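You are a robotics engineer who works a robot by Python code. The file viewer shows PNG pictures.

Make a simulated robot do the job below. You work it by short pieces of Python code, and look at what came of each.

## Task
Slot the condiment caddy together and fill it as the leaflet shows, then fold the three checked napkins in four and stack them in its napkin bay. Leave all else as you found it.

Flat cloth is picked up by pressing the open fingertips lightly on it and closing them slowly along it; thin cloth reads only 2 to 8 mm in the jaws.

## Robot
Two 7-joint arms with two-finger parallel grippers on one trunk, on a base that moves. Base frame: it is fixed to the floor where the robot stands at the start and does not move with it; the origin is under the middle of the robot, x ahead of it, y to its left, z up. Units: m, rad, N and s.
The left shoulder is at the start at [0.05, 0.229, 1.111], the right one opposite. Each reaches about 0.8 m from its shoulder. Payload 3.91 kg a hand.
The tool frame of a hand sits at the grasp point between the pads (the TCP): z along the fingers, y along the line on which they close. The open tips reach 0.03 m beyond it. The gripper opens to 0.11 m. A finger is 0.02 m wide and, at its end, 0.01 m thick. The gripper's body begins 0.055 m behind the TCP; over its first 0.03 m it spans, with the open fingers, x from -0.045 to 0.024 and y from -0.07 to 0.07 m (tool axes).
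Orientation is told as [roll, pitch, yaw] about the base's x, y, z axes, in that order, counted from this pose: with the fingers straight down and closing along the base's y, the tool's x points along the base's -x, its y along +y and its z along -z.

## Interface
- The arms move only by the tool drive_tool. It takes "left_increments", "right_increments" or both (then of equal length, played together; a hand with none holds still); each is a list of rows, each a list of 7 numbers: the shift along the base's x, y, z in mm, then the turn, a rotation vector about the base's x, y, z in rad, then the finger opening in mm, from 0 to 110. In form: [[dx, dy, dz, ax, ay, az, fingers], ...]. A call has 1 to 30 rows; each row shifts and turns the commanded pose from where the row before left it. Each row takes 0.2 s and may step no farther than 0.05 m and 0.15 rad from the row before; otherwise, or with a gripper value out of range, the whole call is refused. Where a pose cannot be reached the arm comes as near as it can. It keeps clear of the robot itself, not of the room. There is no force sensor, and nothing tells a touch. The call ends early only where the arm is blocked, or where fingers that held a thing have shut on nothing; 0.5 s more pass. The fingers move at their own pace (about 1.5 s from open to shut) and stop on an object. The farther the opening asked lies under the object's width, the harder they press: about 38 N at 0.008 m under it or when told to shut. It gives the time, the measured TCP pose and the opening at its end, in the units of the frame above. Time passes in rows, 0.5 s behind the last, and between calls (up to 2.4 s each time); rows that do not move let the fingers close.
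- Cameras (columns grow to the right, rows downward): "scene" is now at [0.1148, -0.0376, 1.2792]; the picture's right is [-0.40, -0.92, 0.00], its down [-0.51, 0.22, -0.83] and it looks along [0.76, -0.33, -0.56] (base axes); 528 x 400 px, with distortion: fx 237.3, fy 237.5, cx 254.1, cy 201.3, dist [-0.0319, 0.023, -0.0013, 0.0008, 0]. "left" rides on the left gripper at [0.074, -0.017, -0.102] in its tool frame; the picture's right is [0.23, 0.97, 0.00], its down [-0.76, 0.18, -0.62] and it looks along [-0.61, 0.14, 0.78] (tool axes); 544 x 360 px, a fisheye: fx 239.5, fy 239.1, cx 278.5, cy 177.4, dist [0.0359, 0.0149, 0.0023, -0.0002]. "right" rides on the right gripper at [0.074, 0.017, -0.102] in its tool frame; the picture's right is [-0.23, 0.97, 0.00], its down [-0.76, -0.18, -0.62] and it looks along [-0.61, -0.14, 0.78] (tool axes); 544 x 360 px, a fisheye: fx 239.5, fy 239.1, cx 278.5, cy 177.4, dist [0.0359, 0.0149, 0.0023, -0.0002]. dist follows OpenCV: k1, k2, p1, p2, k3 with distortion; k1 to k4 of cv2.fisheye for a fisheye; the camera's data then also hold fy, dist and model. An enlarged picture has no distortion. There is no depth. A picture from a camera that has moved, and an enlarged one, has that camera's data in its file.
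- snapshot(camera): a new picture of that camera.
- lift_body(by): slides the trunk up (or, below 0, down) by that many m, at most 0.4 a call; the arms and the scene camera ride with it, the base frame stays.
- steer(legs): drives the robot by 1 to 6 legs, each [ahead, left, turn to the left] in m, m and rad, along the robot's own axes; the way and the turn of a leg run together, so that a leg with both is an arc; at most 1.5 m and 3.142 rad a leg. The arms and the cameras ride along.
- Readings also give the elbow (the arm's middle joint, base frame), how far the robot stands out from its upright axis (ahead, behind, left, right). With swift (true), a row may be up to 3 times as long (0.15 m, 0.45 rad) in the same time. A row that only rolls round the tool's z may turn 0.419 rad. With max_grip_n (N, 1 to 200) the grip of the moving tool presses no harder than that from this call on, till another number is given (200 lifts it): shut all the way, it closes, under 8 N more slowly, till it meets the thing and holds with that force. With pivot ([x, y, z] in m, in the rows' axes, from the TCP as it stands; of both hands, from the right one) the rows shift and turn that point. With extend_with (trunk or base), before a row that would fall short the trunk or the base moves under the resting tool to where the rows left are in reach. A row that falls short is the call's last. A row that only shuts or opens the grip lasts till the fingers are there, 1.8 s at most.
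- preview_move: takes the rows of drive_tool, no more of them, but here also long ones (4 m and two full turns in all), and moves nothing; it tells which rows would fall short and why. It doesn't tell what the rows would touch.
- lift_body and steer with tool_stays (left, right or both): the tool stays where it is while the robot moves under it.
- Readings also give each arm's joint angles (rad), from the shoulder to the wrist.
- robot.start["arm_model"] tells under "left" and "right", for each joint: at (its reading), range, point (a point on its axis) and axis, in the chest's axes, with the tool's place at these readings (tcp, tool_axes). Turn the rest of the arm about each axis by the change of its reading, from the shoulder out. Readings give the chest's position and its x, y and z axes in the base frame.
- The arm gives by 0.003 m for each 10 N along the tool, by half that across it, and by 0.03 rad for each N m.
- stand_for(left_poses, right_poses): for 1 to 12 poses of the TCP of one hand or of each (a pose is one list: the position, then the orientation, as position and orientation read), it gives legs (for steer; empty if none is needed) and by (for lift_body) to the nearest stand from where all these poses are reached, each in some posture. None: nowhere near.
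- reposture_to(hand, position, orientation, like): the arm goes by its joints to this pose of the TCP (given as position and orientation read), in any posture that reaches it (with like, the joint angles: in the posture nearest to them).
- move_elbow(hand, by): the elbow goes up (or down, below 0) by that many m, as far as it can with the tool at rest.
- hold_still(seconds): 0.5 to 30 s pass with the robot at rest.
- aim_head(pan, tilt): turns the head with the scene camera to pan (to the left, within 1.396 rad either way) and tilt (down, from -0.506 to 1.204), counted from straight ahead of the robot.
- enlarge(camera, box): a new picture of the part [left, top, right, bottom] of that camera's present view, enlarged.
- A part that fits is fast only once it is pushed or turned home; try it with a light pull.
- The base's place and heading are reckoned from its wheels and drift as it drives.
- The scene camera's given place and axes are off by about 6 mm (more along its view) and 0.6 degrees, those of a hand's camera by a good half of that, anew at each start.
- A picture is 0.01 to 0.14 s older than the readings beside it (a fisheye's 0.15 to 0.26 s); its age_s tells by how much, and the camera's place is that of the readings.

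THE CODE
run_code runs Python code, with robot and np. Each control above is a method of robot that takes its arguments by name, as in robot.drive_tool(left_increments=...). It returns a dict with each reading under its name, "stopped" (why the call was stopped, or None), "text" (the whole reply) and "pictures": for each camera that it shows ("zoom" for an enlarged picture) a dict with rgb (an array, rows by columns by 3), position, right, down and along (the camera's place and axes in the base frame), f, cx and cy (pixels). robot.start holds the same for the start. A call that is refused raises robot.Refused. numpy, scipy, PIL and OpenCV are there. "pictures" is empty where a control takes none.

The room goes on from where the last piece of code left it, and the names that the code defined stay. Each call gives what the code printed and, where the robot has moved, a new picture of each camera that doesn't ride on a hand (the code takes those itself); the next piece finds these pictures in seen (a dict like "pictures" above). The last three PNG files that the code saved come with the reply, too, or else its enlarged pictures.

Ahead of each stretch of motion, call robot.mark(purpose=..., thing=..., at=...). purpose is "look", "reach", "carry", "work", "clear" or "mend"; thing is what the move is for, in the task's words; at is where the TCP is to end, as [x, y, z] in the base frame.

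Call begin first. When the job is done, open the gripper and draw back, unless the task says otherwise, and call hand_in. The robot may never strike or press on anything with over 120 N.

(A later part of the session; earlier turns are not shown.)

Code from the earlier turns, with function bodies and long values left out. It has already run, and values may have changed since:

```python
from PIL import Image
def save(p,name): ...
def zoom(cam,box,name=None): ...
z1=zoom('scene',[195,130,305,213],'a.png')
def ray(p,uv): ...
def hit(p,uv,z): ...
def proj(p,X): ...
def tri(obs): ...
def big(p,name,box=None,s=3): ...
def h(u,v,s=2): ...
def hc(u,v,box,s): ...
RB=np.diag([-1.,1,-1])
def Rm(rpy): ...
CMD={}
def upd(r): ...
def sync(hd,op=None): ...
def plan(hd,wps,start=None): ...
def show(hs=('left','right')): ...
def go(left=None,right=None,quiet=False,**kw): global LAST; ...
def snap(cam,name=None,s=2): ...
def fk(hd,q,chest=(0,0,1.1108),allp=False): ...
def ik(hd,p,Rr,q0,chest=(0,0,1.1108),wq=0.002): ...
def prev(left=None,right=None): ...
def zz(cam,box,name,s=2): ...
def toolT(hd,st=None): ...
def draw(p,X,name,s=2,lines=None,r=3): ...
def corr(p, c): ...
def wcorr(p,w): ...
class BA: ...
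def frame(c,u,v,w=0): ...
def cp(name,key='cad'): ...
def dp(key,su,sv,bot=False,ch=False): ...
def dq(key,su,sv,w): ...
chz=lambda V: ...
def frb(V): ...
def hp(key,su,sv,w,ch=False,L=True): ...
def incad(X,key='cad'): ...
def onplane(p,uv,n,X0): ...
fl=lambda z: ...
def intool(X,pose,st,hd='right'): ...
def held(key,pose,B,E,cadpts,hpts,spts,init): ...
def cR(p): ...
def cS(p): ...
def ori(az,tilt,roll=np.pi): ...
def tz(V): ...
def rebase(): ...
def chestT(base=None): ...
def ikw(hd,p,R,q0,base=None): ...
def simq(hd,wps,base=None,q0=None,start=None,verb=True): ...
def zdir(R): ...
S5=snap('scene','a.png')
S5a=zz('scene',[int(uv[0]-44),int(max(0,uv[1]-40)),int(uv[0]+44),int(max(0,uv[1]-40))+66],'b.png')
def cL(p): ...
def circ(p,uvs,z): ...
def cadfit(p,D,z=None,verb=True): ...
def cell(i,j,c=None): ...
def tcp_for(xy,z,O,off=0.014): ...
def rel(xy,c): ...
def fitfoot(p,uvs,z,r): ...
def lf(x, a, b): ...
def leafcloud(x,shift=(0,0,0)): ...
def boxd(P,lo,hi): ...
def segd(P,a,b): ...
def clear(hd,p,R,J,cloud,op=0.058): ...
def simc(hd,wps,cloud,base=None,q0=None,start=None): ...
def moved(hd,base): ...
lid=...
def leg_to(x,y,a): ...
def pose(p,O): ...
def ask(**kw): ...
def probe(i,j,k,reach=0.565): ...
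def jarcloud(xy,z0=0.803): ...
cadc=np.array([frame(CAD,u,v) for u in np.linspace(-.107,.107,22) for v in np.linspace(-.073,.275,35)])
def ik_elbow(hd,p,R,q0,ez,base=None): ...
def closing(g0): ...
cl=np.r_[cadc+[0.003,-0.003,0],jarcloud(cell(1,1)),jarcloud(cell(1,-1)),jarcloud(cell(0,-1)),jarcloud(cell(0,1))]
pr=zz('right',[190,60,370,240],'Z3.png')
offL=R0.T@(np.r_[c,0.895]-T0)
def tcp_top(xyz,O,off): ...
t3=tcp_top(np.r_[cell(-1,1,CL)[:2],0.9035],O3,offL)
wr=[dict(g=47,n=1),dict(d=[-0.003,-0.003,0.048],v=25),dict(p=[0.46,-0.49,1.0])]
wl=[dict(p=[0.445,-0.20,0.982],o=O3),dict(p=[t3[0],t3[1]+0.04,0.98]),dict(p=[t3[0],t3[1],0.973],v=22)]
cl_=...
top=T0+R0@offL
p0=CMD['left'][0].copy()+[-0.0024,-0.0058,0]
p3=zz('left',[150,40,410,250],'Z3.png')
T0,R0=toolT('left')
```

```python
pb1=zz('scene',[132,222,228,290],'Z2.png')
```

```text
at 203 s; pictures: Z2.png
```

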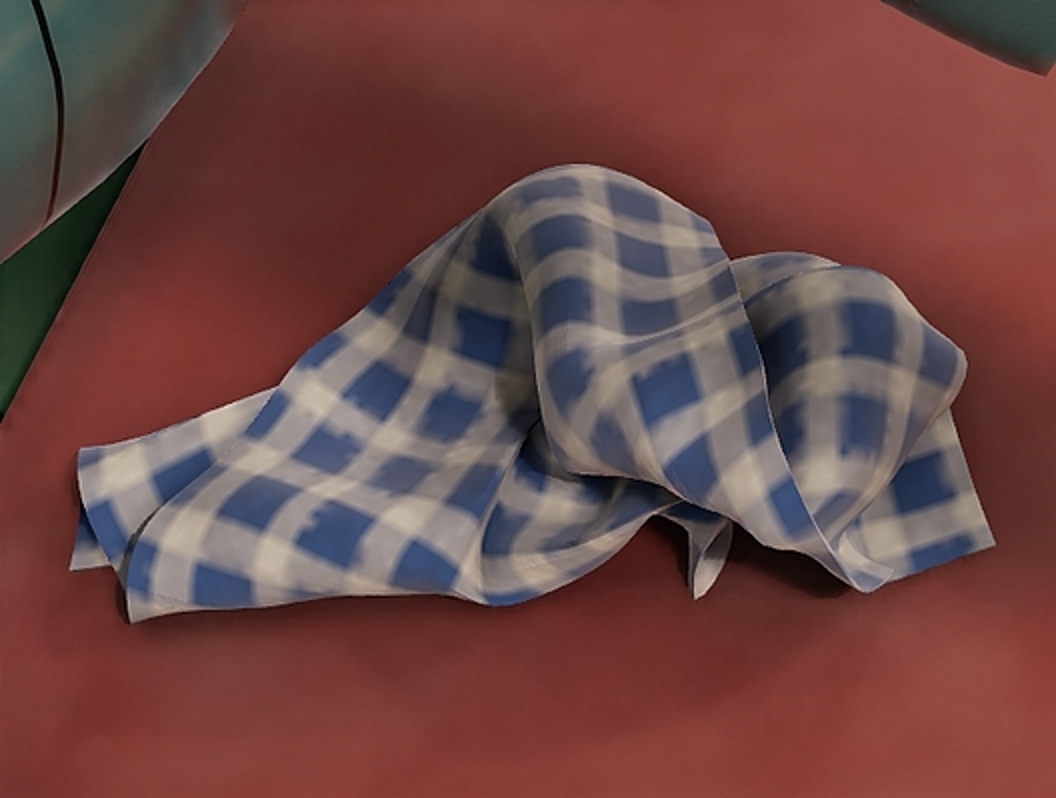

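```python
robot.mark(purpose='clear',thing='yellow-capped cheese jar',at=[0.427,-0.31,0.962])
r=go(left=[dict(g=47,n=1),dict(d=[-0.001,0.005,0.05],v=25)],quiet=True); assert not r['stopped']
wl=[dict(p=[0.52,0.10,0.97],o=ori(-0.1,0.4),g=40)]
simc('left',wl,np.r_[lid,cl]); r=prev(left=wl)
robot.mark(purpose='reach',thing='blue checked napkin',at=[0.52,0.10,0.97])
r=go(left=wl)
pL1=snap('left','L40.png'); pb2=zz('left',[130,0,400,220],'Z2.png'); pS=snap('scene','S40.png')
```

```text
[0.52 0.1  0.97] [ 1.69  0.87 -2.03  2.32 -2.2   1.23  1.58] 0.0 elb [0.42 0.39 1.24] wr [0.45 0.11 1.15] 0.044 fing
every row is in reach
left [0.5194 0.1002 0.9691] [0.    0.396 3.042] open 0.04 q [1.663, 0.871, -2.018, 2.311, -2.204, 1.23, 1.578] elb [0.4179, 0.3909, 1.2419]
t 207.4 base [0.1207, -0.0445, -0.081] chest [0.1202, -0.0418, 1.2307]
at 207 s; pictures: scene, L40.png, Z2.png, S40.png
```

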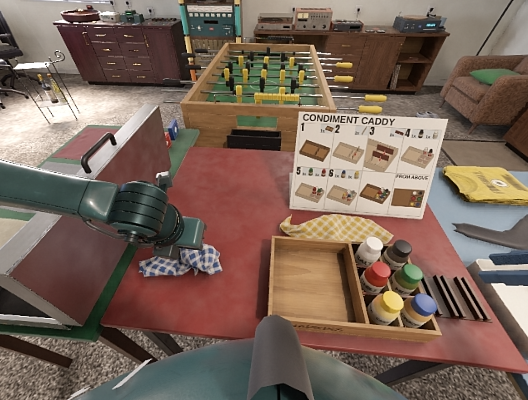

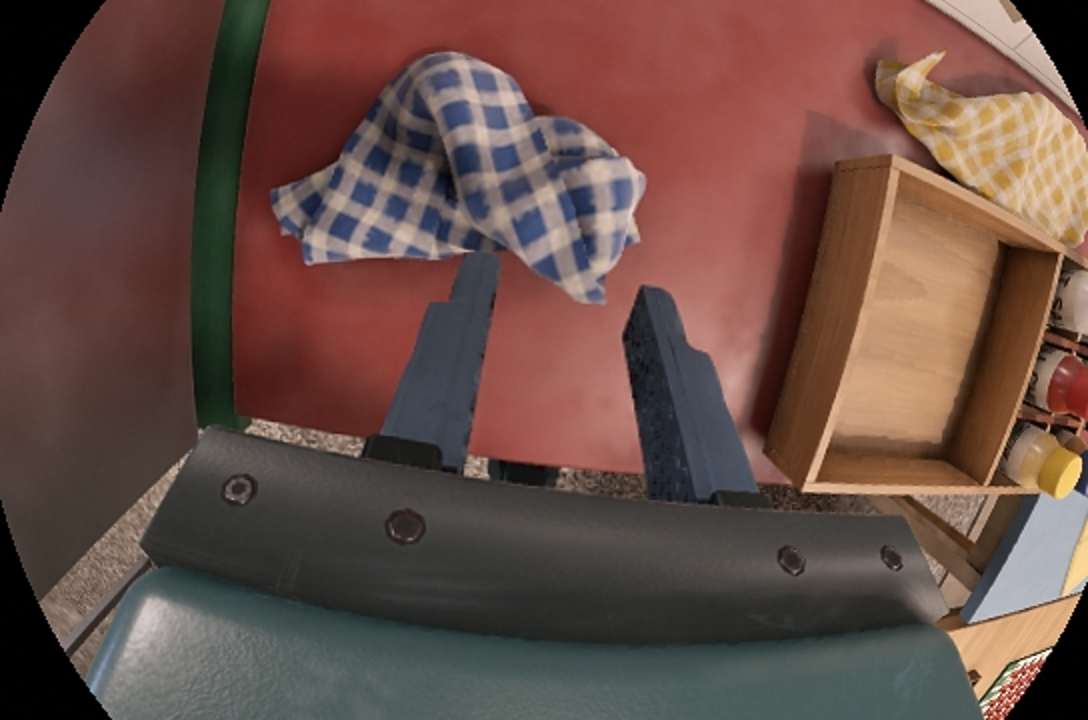

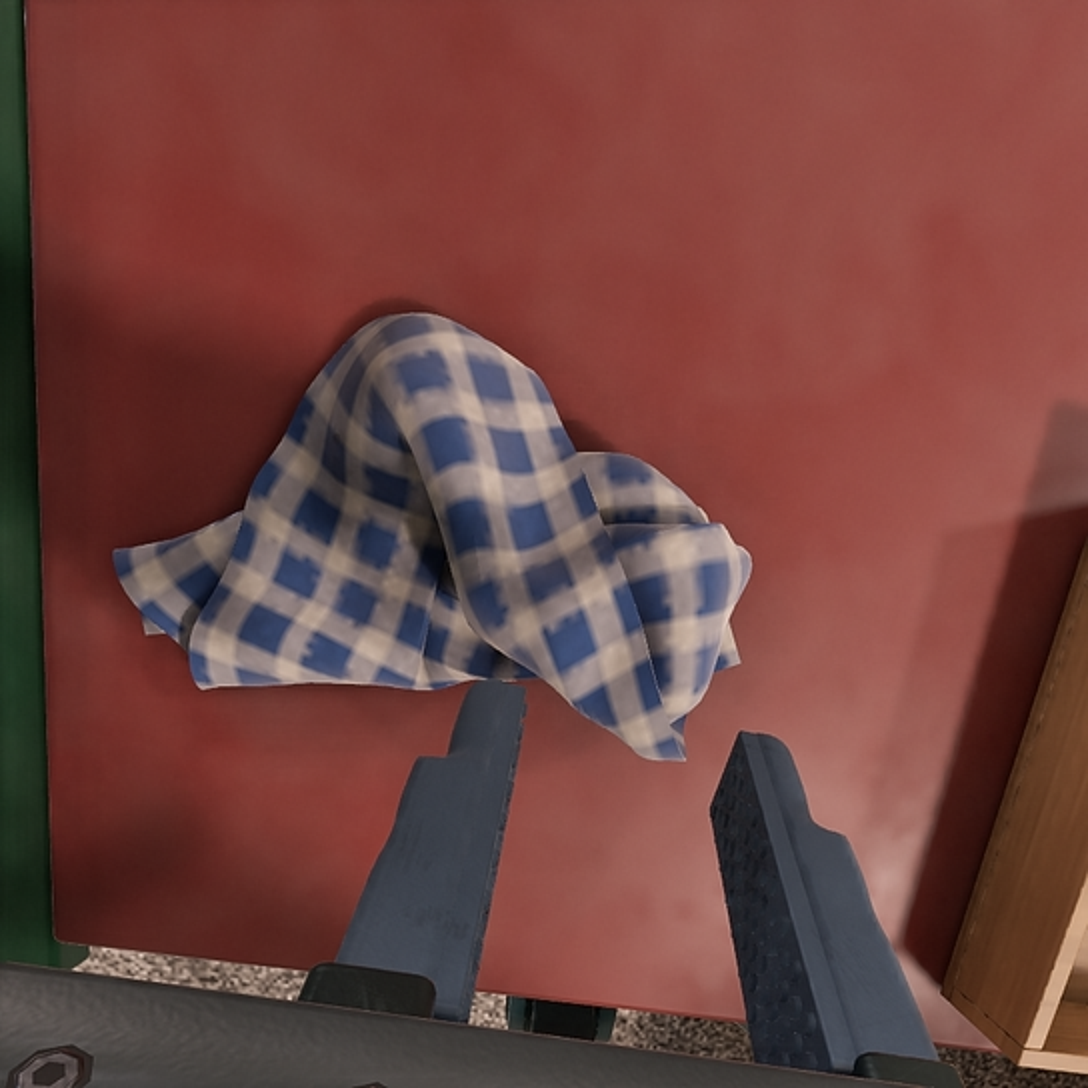

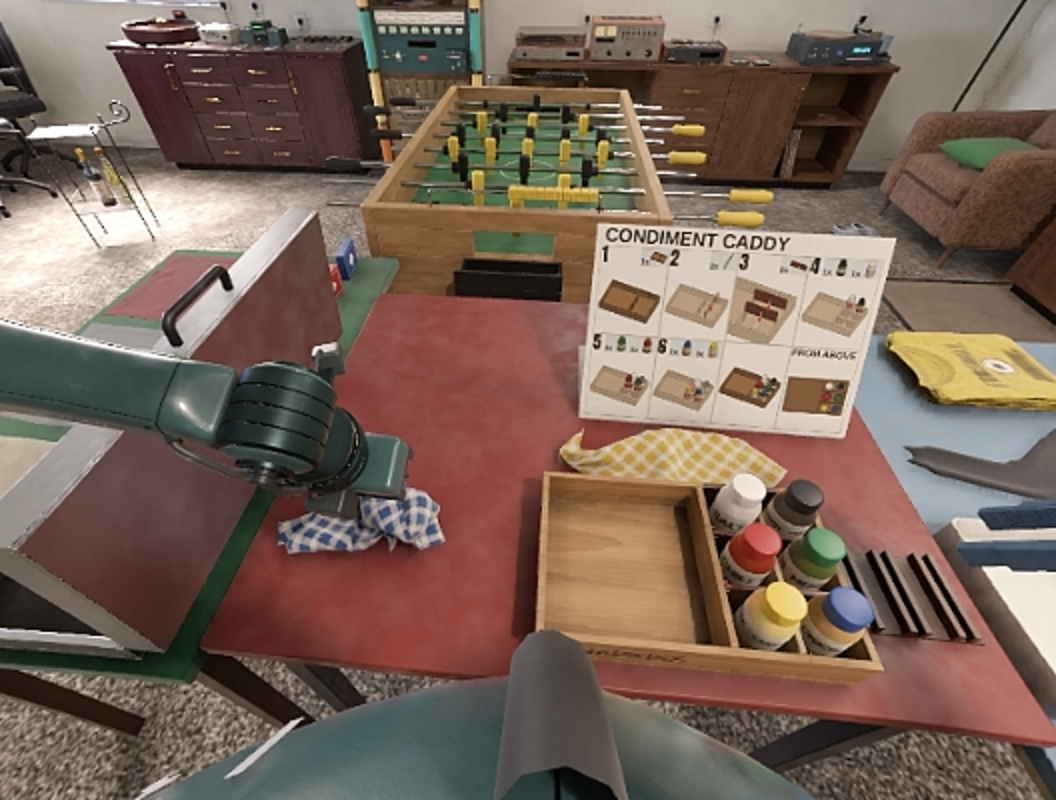

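```python
p5=zz('left',[465,290,535,359],'Z2.png')
Image.fromarray(robot.start['pictures']['scene']['rgb']).resize((1056,800),Image.BICUBIC).save('Z3.png')
import os; print(sorted(os.listdir('.')))
```

```text
['.link', '.mark', '.new', '.shown', 'L40.png', 'R31.png', 'R32.png', 'R33.png', 'R34.png', 'S31.png', 'S32.png', 'S33.png', 'S34.png', 'S40.png', 'Z1.png', 'Z2.png', 'Z3.png', 'Z4.png', 'a.png', 'b.png', 'c.png', 'l.png', 'leaf.png', 'now.json', 'pics', 'printed.txt', 'r.png']
at 207 s; pictures: Z2.png, Z3.png
```

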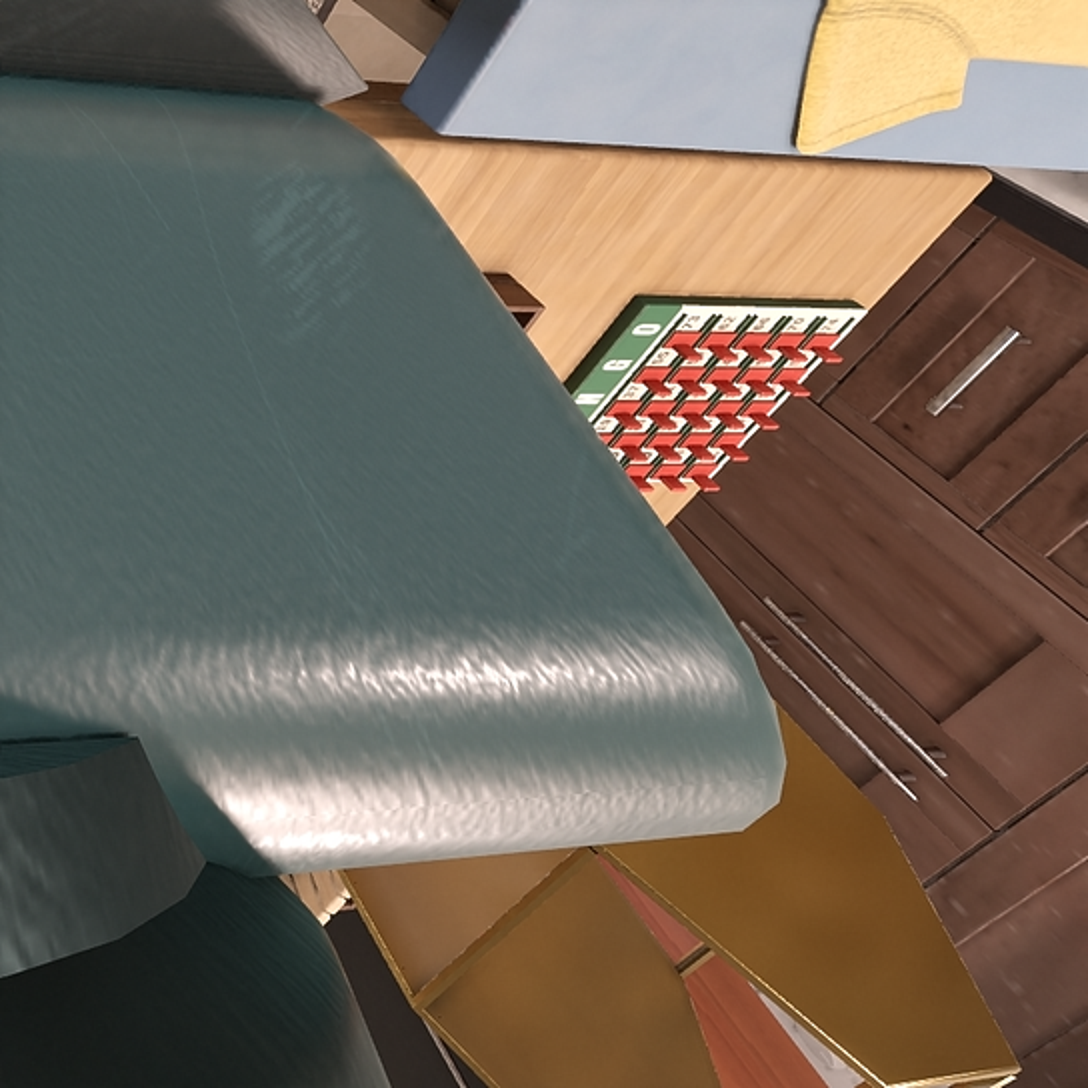

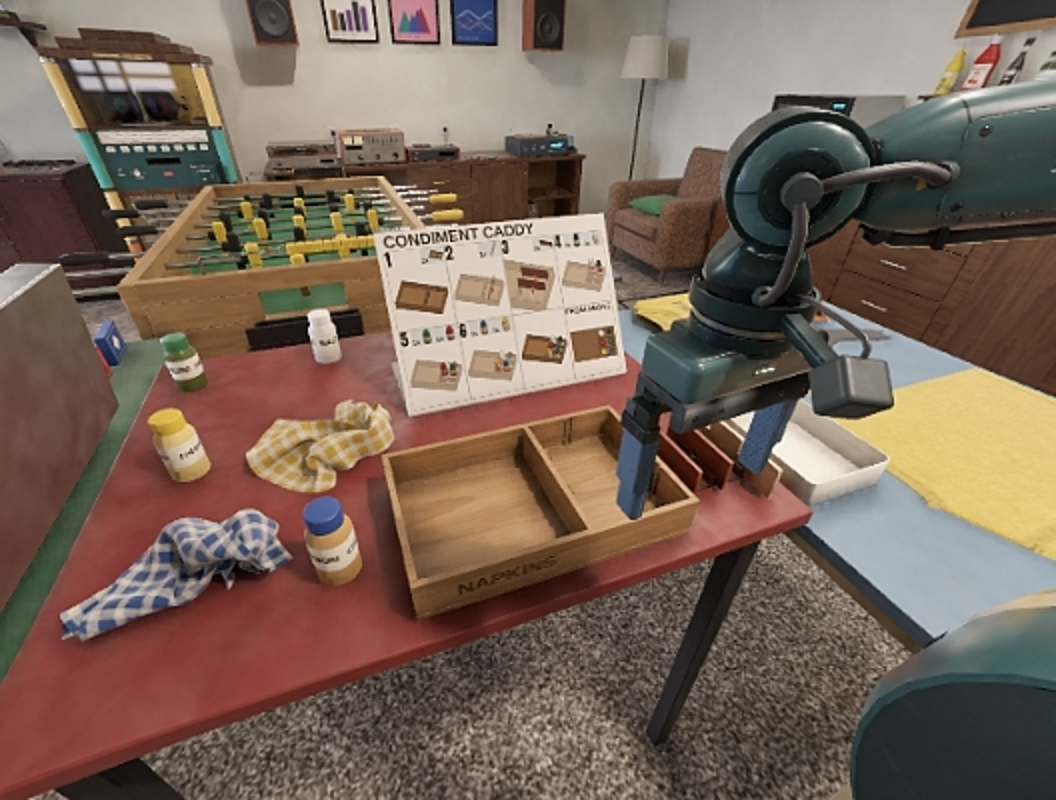

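```python
def allpics():
    out={}
    for k,v in list(globals().items()):
        if isinstance(v,dict):
            if 'rgb' in v and 'position' in v: out[k]=v
            else:
                for k2,v2 in v.items():
                    if isinstance(v2,dict) and 'rgb' in v2 and 'position' in v2: out[k+'.'+str(k2)]=v2
    return out
AP=allpics(); print(len(AP))
X=np.array([0.9,-1.10,0.83])
for k,p in AP.items():
    d=X-np.array(p['position'])
    if d@np.array(p['along'])>0.1*np.linalg.norm(d):
        uv=proj(p,X)[0]
        if 0<uv[0]<p['rgb'].shape[1] and 0<uv[1]<p['rgb'].shape[0]: print(k,uv.round(),round(p['f']),np.round(p['position'],2),round(p['f']/np.linalg.norm(d)))
```

```text
171
S0 [383. 149.] 237 [ 0.11 -0.04  1.28] 170
z1 [168. 158.] 1135 [ 0.08 -0.08  1.29] 819
S2 [230. 163.] 237 [ 0.08 -0.08  1.29] 171
s0 [383. 145.] 237 [ 0.12 -0.04  1.27] 172
S5 [314. 109.] 237 [ 0.36 -0.23  1.26] 213
S5a [227. 210.] 1411 [ 0.36 -0.23  1.26] 1265
S11 [314. 109.] 237 [ 0.36 -0.23  1.26] 213
L11 [471.  62.] 240 [ 0.97 -0.02  1.02] 218
L12f [469.  58.] 240 [ 0.99 -0.16  1.  ] 251
L24 [504. 113.] 240 [ 0.72 -0.04  1.36] 199
L24a [438. 224.] 127 [ 0.72 -0.04  1.36] 105
at 207 s; pictures: none, as the robot has not moved
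```

```python
big(S5a,'Z2.png',None,2.5); big(z1,'Z3.png',None,2); big(S5,'Z4.png',None,2)
```

```text
at 207 s; pictures: Z2.png, Z3.png, Z4.png
```

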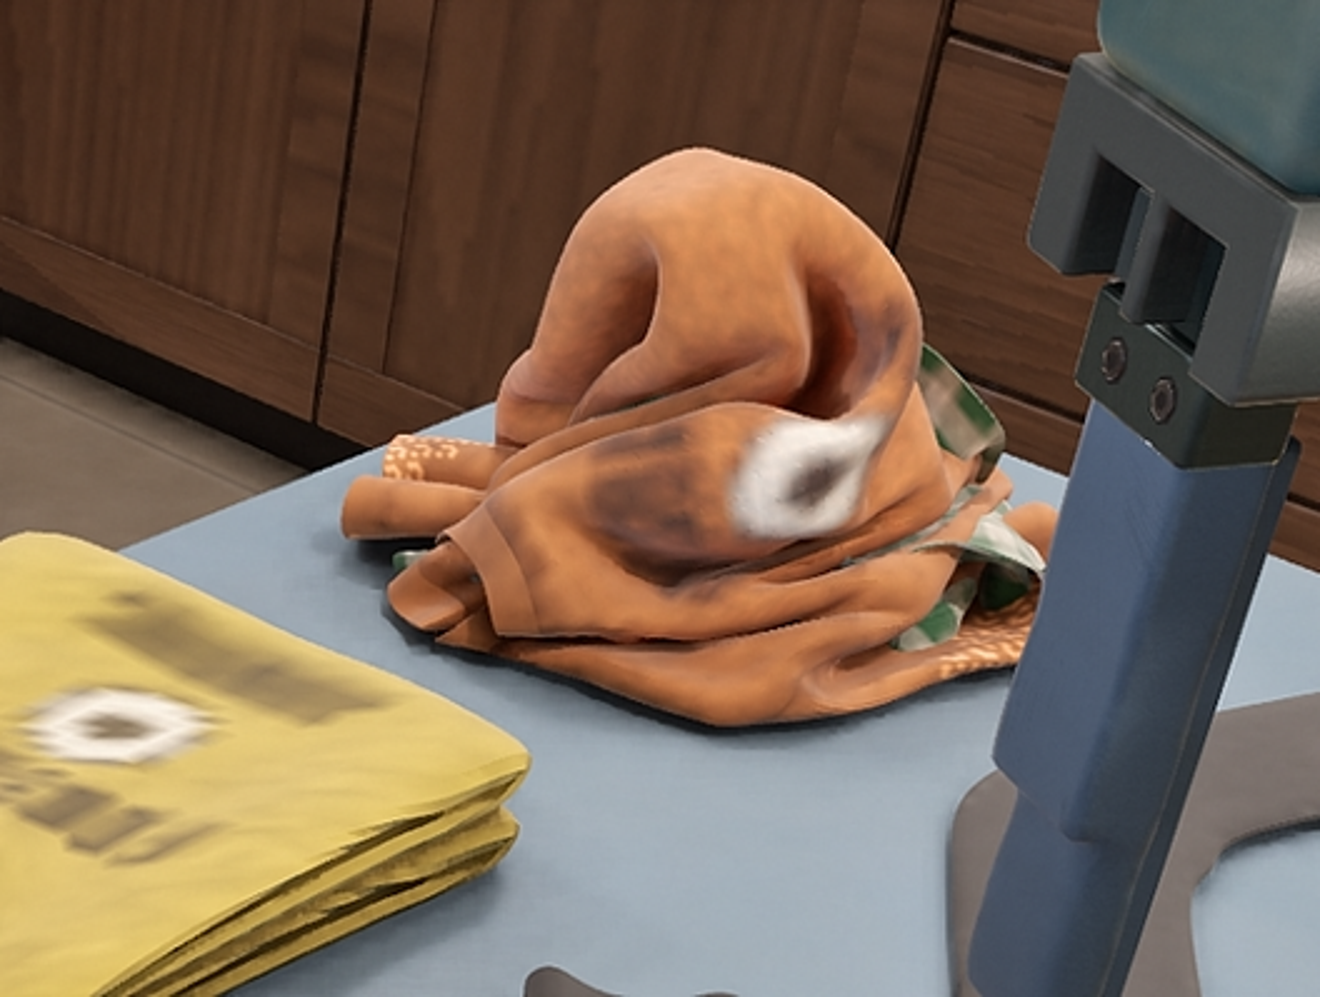

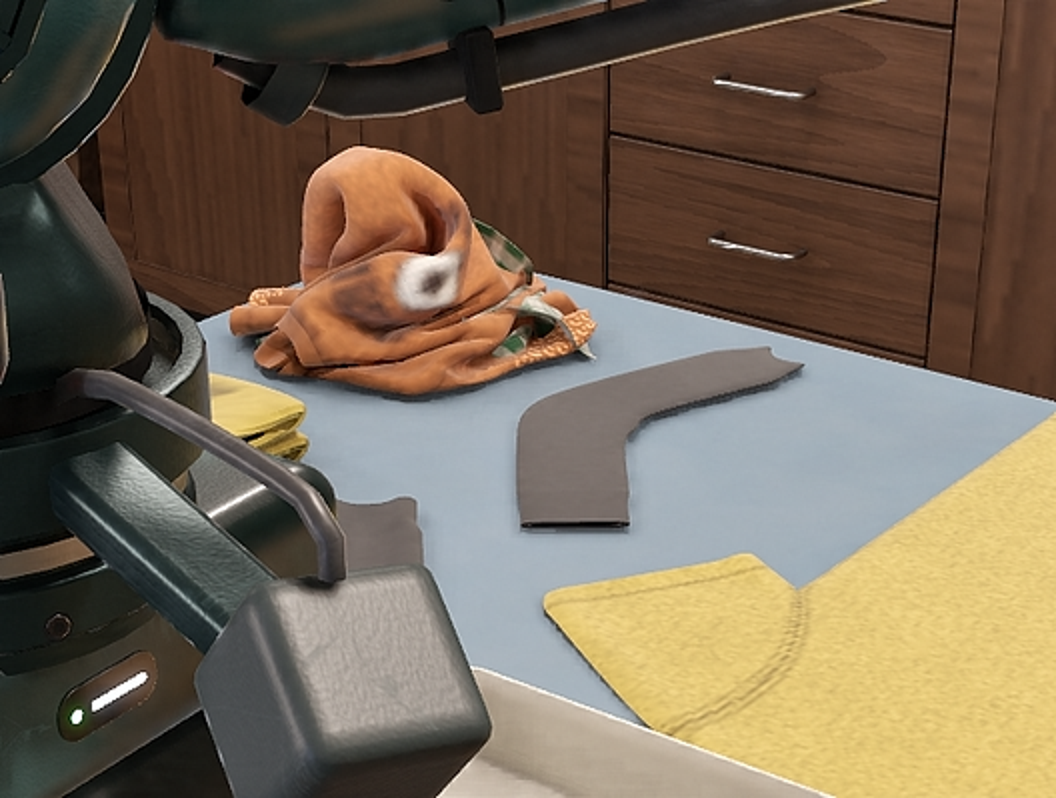

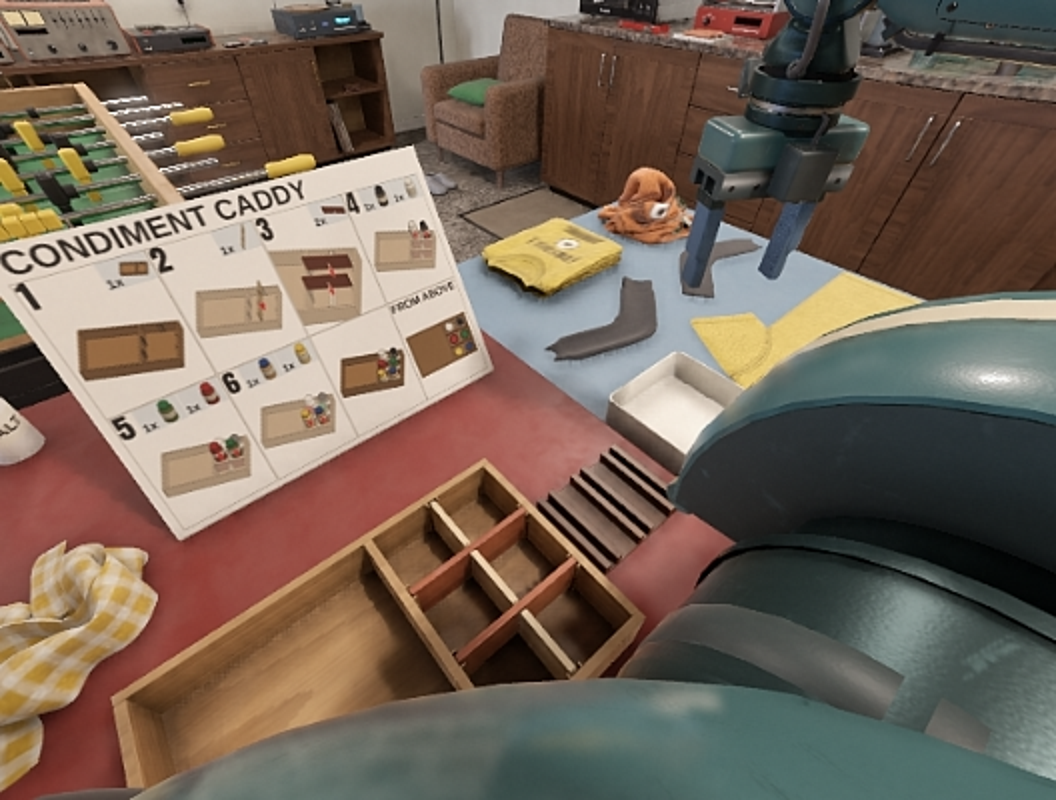

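```python
def T3(*a): return tri([(p,h(*uv)) for p,uv in a])
S_,L_,R_=cS(pb1),cL(pb2),cR(pr)
try:
    print('A',T3((S_,(995,545)),(L_,(740,663)),(R_,(453,258))))
    print('C',T3((S_,(70,570)),(L_,(144,634))))
    print('D',T3((S_,(130,622)),(L_,(200,688))))
    print('B',T3((S_,(868,592)),(L_,(686,760))))
    print('over',T3((S_,(968,365)),(L_,(751,565)),(R_,(472,0))))
except Exception as e: print(e)
for P,uv in ((S_,[(995,545),(950,410),(890,580)]),(L_,[(740,663),(729,622),(716,669)]),(R_,[(453,258),(462,80),(300,248)])):
    print(hit(P,[h(*u) for u in uv],0.801))
pb3=zz('left',[265,50,345,160],'Z2.png')
```

```text
A (array([0.5493, 0.0425, 0.7988]), [0.0009, 0.0009, 0.0016])
C (array([0.5367, 0.2627, 0.7986]), [0.0009, 0.0009])
D (array([0.5201, 0.2404, 0.8061]), [0.0004, 0.0004])
B (array([0.5152, 0.0646, 0.8359]), [0.0012, 0.0012])
over (array([0.5817, 0.0506, 0.8267]), [0.0009, 0.0004, 0.0013])
[[0.547  0.0421 0.801 ]
 [0.5838 0.0577 0.801 ]
 [0.5373 0.0661 0.801 ]]
[[0.5486 0.0425 0.801 ]
 [0.5631 0.0491 0.801 ]
 [0.5454 0.0516 0.801 ]]
[[0.5506 0.0426 0.801 ]
 [0.5774 0.0554 0.801 ]
 [0.5392 0.0681 0.801 ]]
at 207 s; pictures: Z2.png
```

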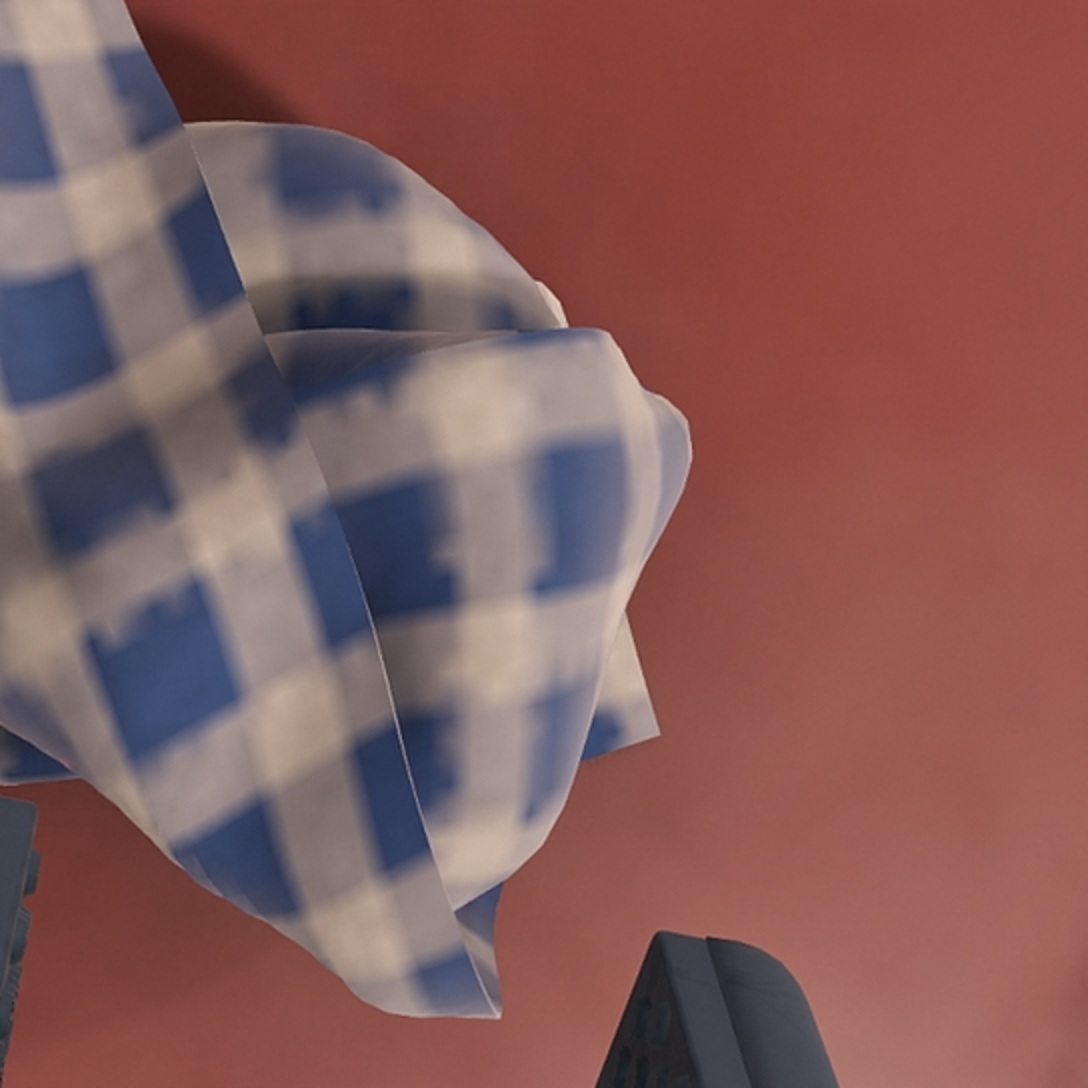

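```python
cl=np.r_[cadc+[0.003,-0.003,0],*[jarcloud(cell(i,j)) for i in(-1,0,1) for j in(-1,1)]]
def tip_tcp(c,O,x=-0.01): return np.array(c)-(O.as_matrix()@RB)@np.array([x,0,0.03])
A=np.array([0.550,0.0425,0.7988]); dg=np.array([np.cos(1.2),np.sin(1.2),0])
OA=ori(1.2,0.62); tA=tip_tcp(A+0.023*dg,OA); print(tA)
wr=[dict(p=[0.50,-0.15,0.98],o=ori(1.05,0.6),g=34),dict(p=tA-0.03*dg+[0,0,0.04],o=OA)]
simc('right',wr+[dict(p=tA-0.022*dg+[0,0,0.008]),dict(p=tA+[0,0,0.005]),dict(p=tA)],cl)
wl=[dict(p=[0.50,0.19,1.06],o=ori(-0.9,0.8),g=50)]
simc('left',wl,lid)
r=prev(left=wl,right=wr+[dict(p=tA)])
```

```text
[0.555  0.0553 0.829 ]
[ 0.5  -0.15  0.98] [ 0.66  0.75 -0.89  2.21 -2.11  1.3   0.01] 0.0 elb [ 0.29 -0.49  1.05] wr [ 0.45 -0.24  1.14] 0.054 fing
[0.544 0.027 0.869] [ 0.68  0.19 -1.16  1.6  -2.35  1.1  -0.15] 0.0 elb [ 0.35 -0.33  1.  ] wr [ 0.5  -0.08  1.02] 0.043 fing
[0.547 0.035 0.837] [ 0.66  0.16 -1.18  1.49 -2.37  1.02 -0.19] 0.0 elb [ 0.34 -0.32  0.99] wr [ 0.51 -0.07  0.99] 0.031 box
[0.555 0.055 0.834] [ 0.68  0.09 -1.19  1.4  -2.37  1.   -0.2 ] 0.0 elb [ 0.35 -0.3   0.99] wr [ 0.51 -0.05  0.99] 0.047 box
[0.555 0.055 0.829] [ 0.67  0.09 -1.19  1.39 -2.37  0.99 -0.21] 0.0 elb [ 0.35 -0.3   0.99] wr [ 0.51 -0.05  0.98] 0.044 box
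[0.5  0.19 1.06] [ 1.88  1.72 -2.02  2.41 -1.57  0.72 -0.19] 0.0 elb [0.19 0.49 1.21] wr [0.42 0.3  1.19] 0.075 body
every row is in reach
at 207 s; pictures: scene
```

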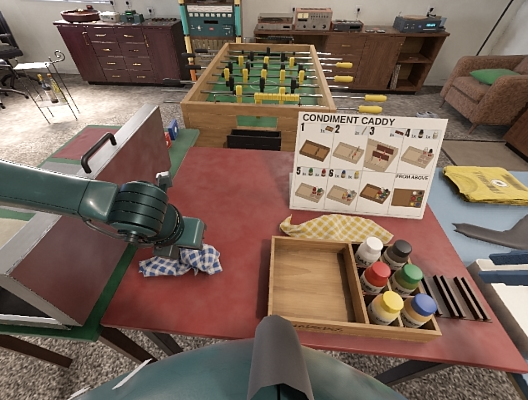

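```python
robot.mark(purpose='reach',thing='blue checked napkin (first corner)',at=[float(x) for x in tA])
r=go(left=wl,right=wr)
p3=zz('right',[190,60,370,240],'Z3.png'); p4=snap('left','Z4.png')
```

```text
left [0.4995 0.1903 1.0595] [0.002 0.803 2.241] open 0.05 q [1.934, 1.728, -2.061, 2.405, -1.566, 0.731, -0.192] elb [0.187, 0.4929, 1.208]
right [0.5452 0.028  0.8684] [-0.004  0.616 -1.946] open 0.0329 q [0.658, 0.176, -1.114, 1.595, -2.372, 1.129, -0.173] elb [0.344, -0.3262, 0.9891]
t 211.1 base [0.1207, -0.0444, -0.081] chest [0.1199, -0.0416, 1.228]
at 211 s; pictures: scene, Z3.png, Z4.png
```

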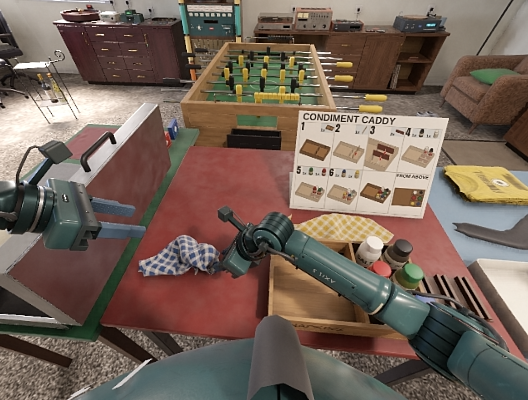

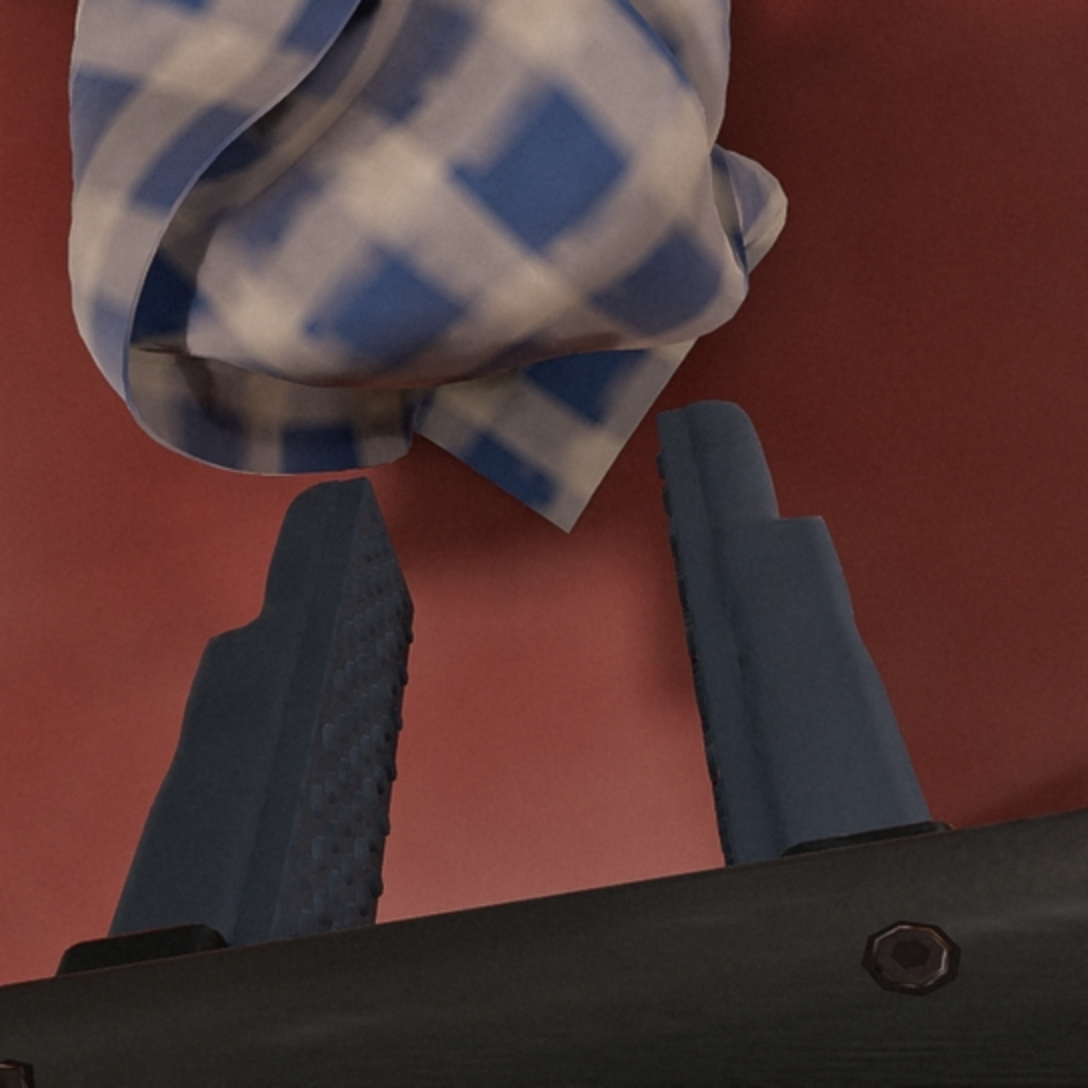

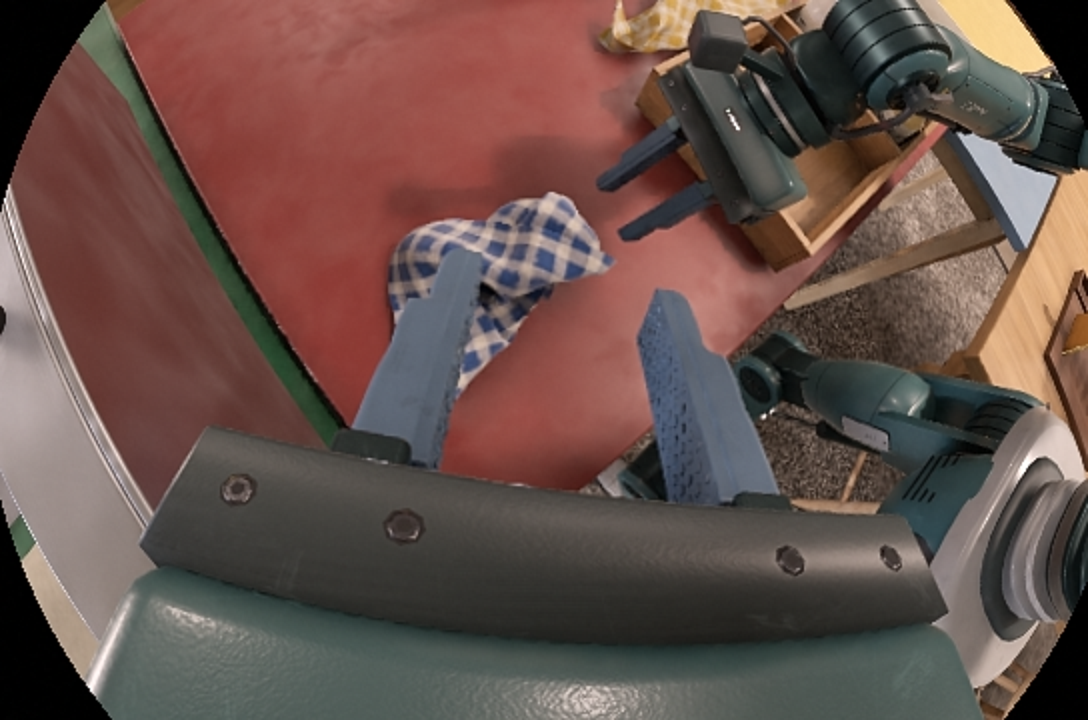

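```python
R2=cR(p3); print(T3((R2,(569,532)),(R_,(453,258))), T3((R2,(569,532)),(S_,(995,545))))
Q=hit(R2,[h(569,532),h(693,343),h(420,434)],0.7995); print(Q)
A=Q[0].copy(); A[2]=0.7988
e1=(Q[1]-Q[0])/np.linalg.norm(Q[1]-Q[0]); e2=(Q[2]-Q[0])/np.linalg.norm(Q[2]-Q[0]); print(np.arctan2(*(e1+e2)[[1,0]]))
tA=tip_tcp(A+0.020*dg,OA); print(tA)
r=go(right=[dict(p=tA-0.024*dg+[0,0,0.010],g=29,v=20),dict(p=tA+[0,0,0.005],v=13),dict(p=tA+[0,0,-0.001],n=2)],max_grip_n=200)
p3=zz('right',[210,80,350,220],'Z3.png'); p4=zz('scene',[190,230,270,300],'Z4.png')
```

```text
(array([0.5516, 0.0472, 0.7857]), [0.0007, 0.0007]) (array([0.5516, 0.0452, 0.7926]), [0.0018, 0.0018])
[[0.5519 0.0462 0.7995]
 [0.5822 0.0599 0.7995]
 [0.5403 0.0712 0.7995]]
1.2155727947205301
[0.5558 0.0561 0.829 ]
right [0.5564 0.0565 0.8295] [-0.002  0.618 -1.942] open 0.0289 q [0.651, 0.073, -1.148, 1.389, -2.389, 1.016, -0.232] elb [0.3458, -0.293, 0.9861]
t 212.5 base [0.1207, -0.0444, -0.081] chest [0.1196, -0.0417, 1.228]
at 213 s; pictures: scene, Z3.png, Z4.png
```

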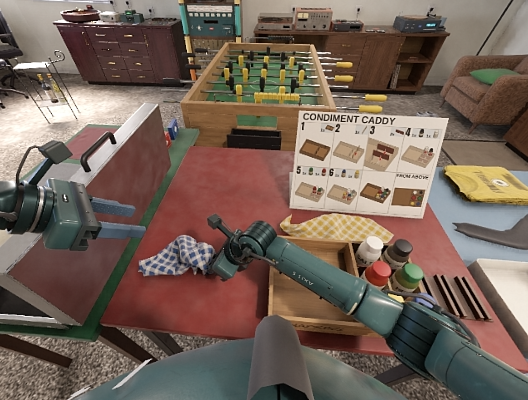

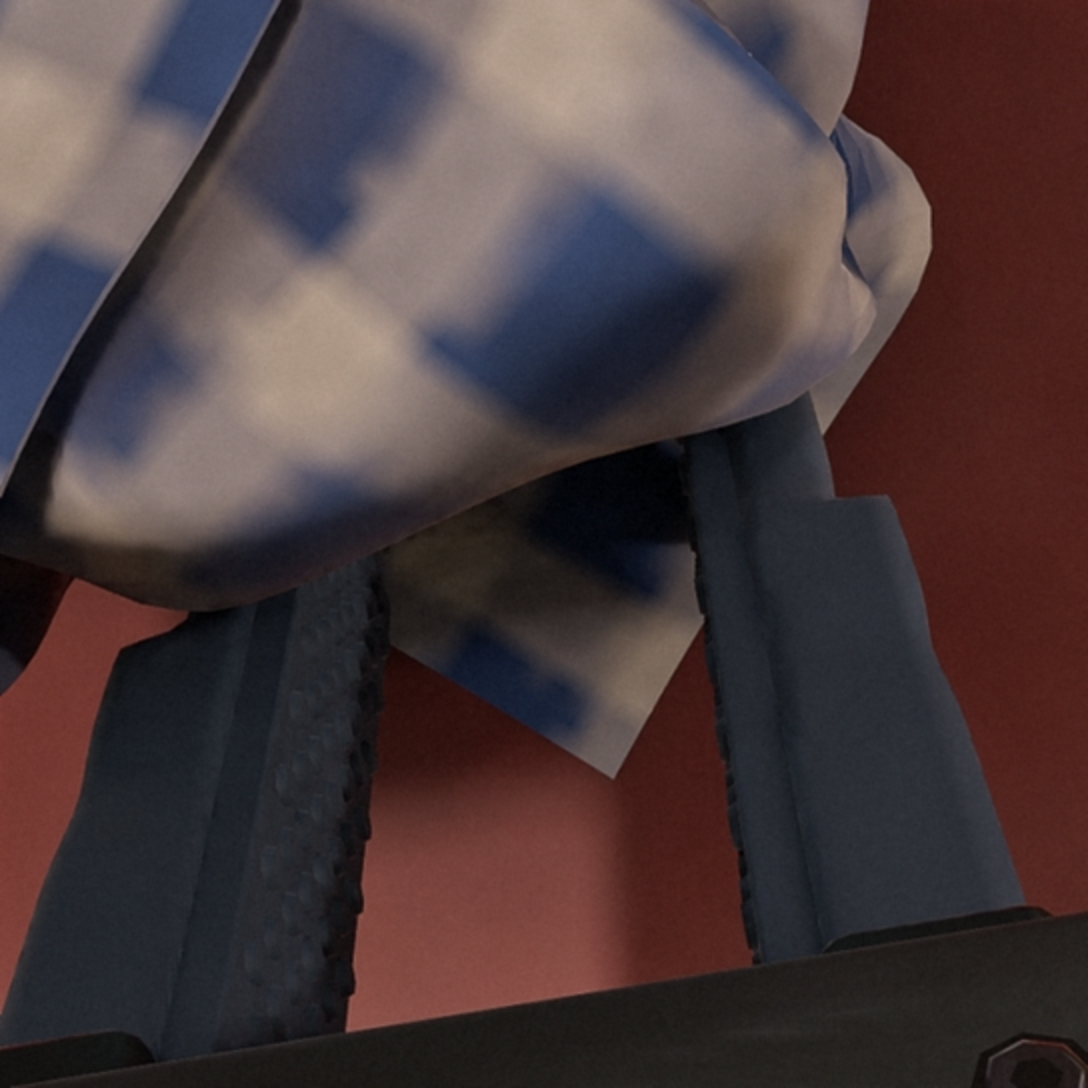

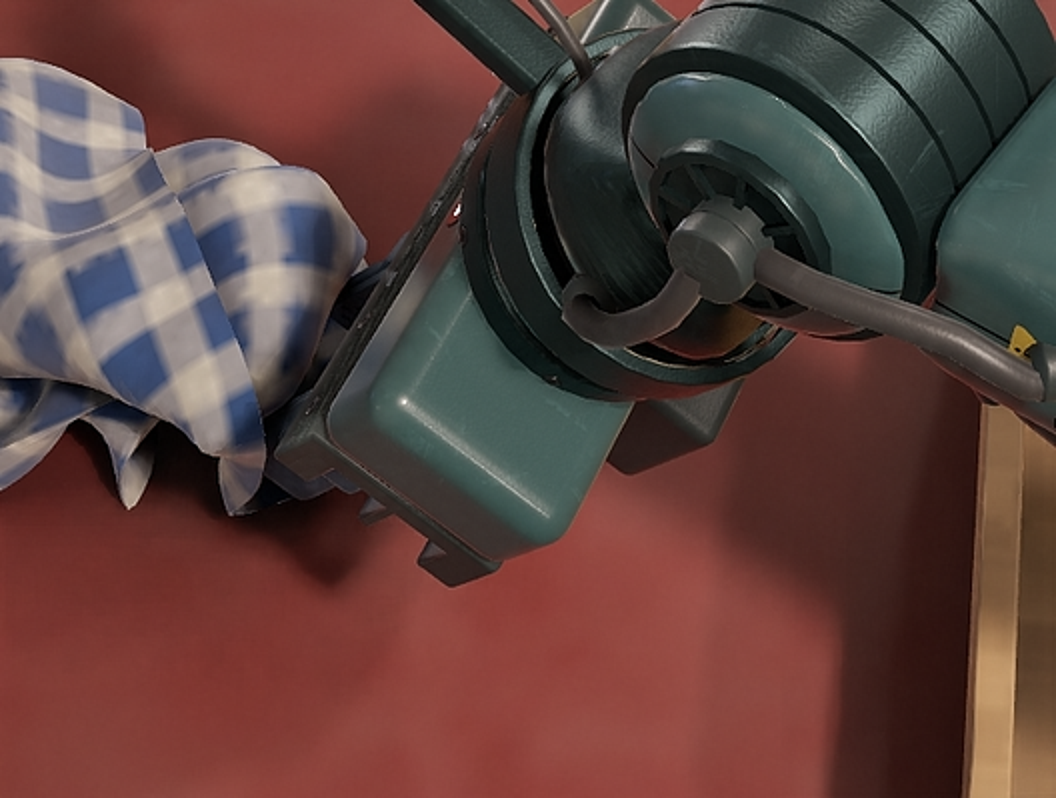

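```python
robot.mark(purpose='work',thing='blue checked napkin (pinch the corner)',at=[float(x) for x in tA])
r=go(right=[dict(d=[0,0,-0.0017],n=1)]+closing(29))
p3=zz('right',[210,80,350,220],'Z3.png')
```

```text
right [0.556  0.0569 0.8293] [ 0.005  0.632 -1.935] open 0.0 q [0.646, 0.077, -1.15, 1.393, -2.391, 1.0, -0.239] elb [0.3439, -0.2949, 0.9849]
t 218.6 base [0.1207, -0.0444, -0.081] chest [0.1195, -0.0416, 1.228]
at 219 s; pictures: scene, Z3.png
```

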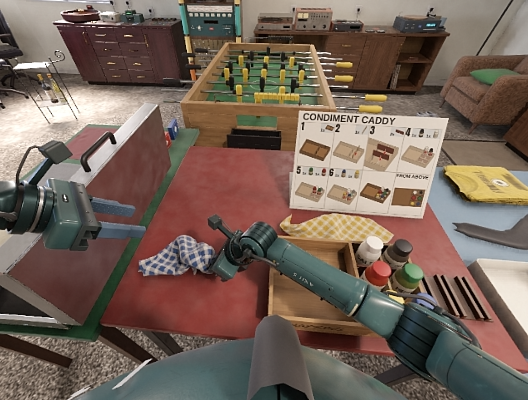

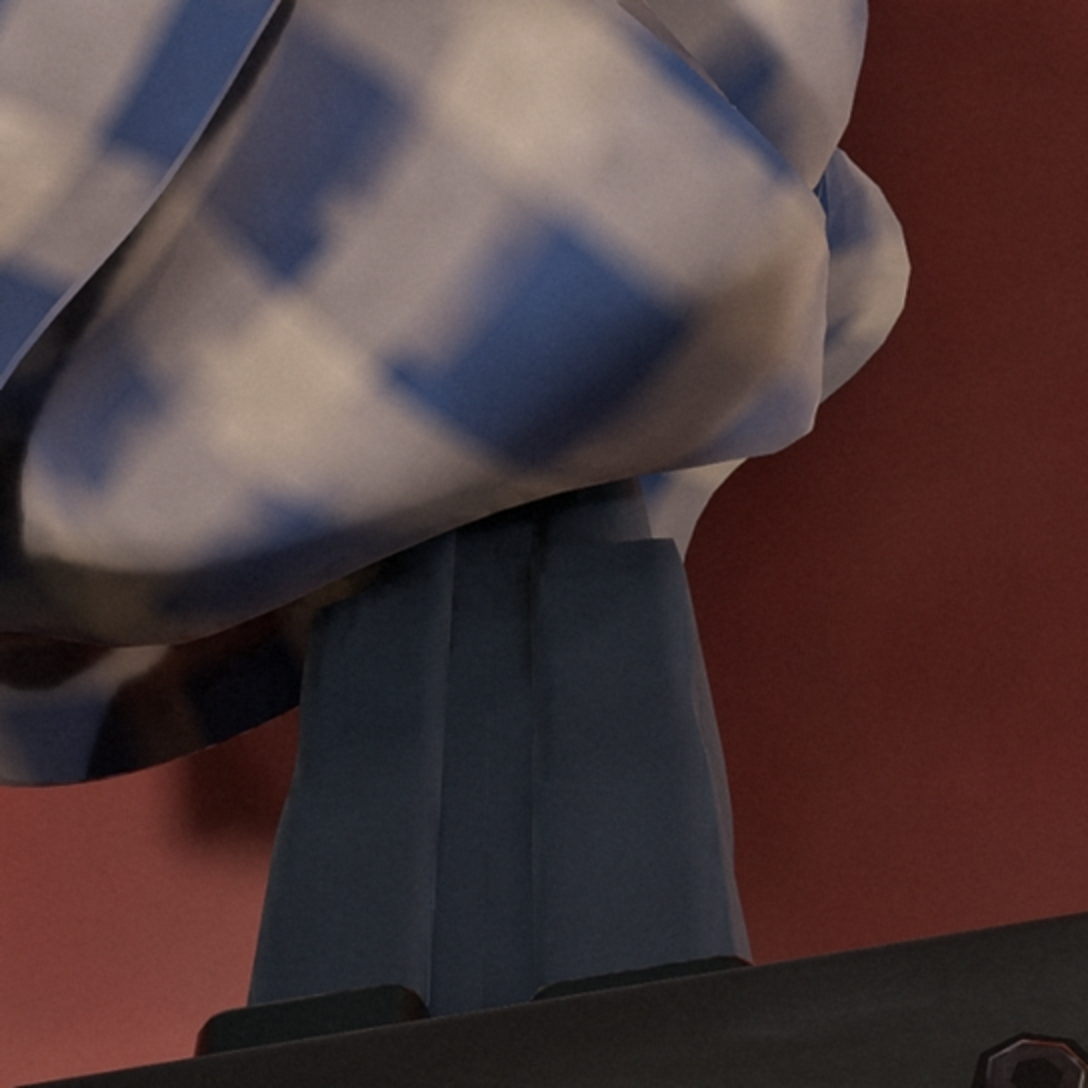

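```python
robot.mark(purpose='carry',thing='blue checked napkin (lift by the corner)',at=[0.55,0.03,1.25])
r=go(right=[dict(d=-0.012*dg+[0,0,0.03],v=15)])
p3=zz('right',[190,60,370,240],'Z3.png'); p4=zz('scene',[160,210,260,300],'Z4.png')
```

```text
right [0.5515 0.0448 0.856 ] [ 0.001  0.623 -1.939] open 0.0 q [0.665, 0.124, -1.134, 1.508, -2.384, 1.08, -0.188] elb [0.347, -0.3099, 0.9891]
t 220.2 base [0.1207, -0.0444, -0.081] chest [0.1199, -0.0415, 1.228]
at 220 s; pictures: scene, Z3.png, Z4.png
```

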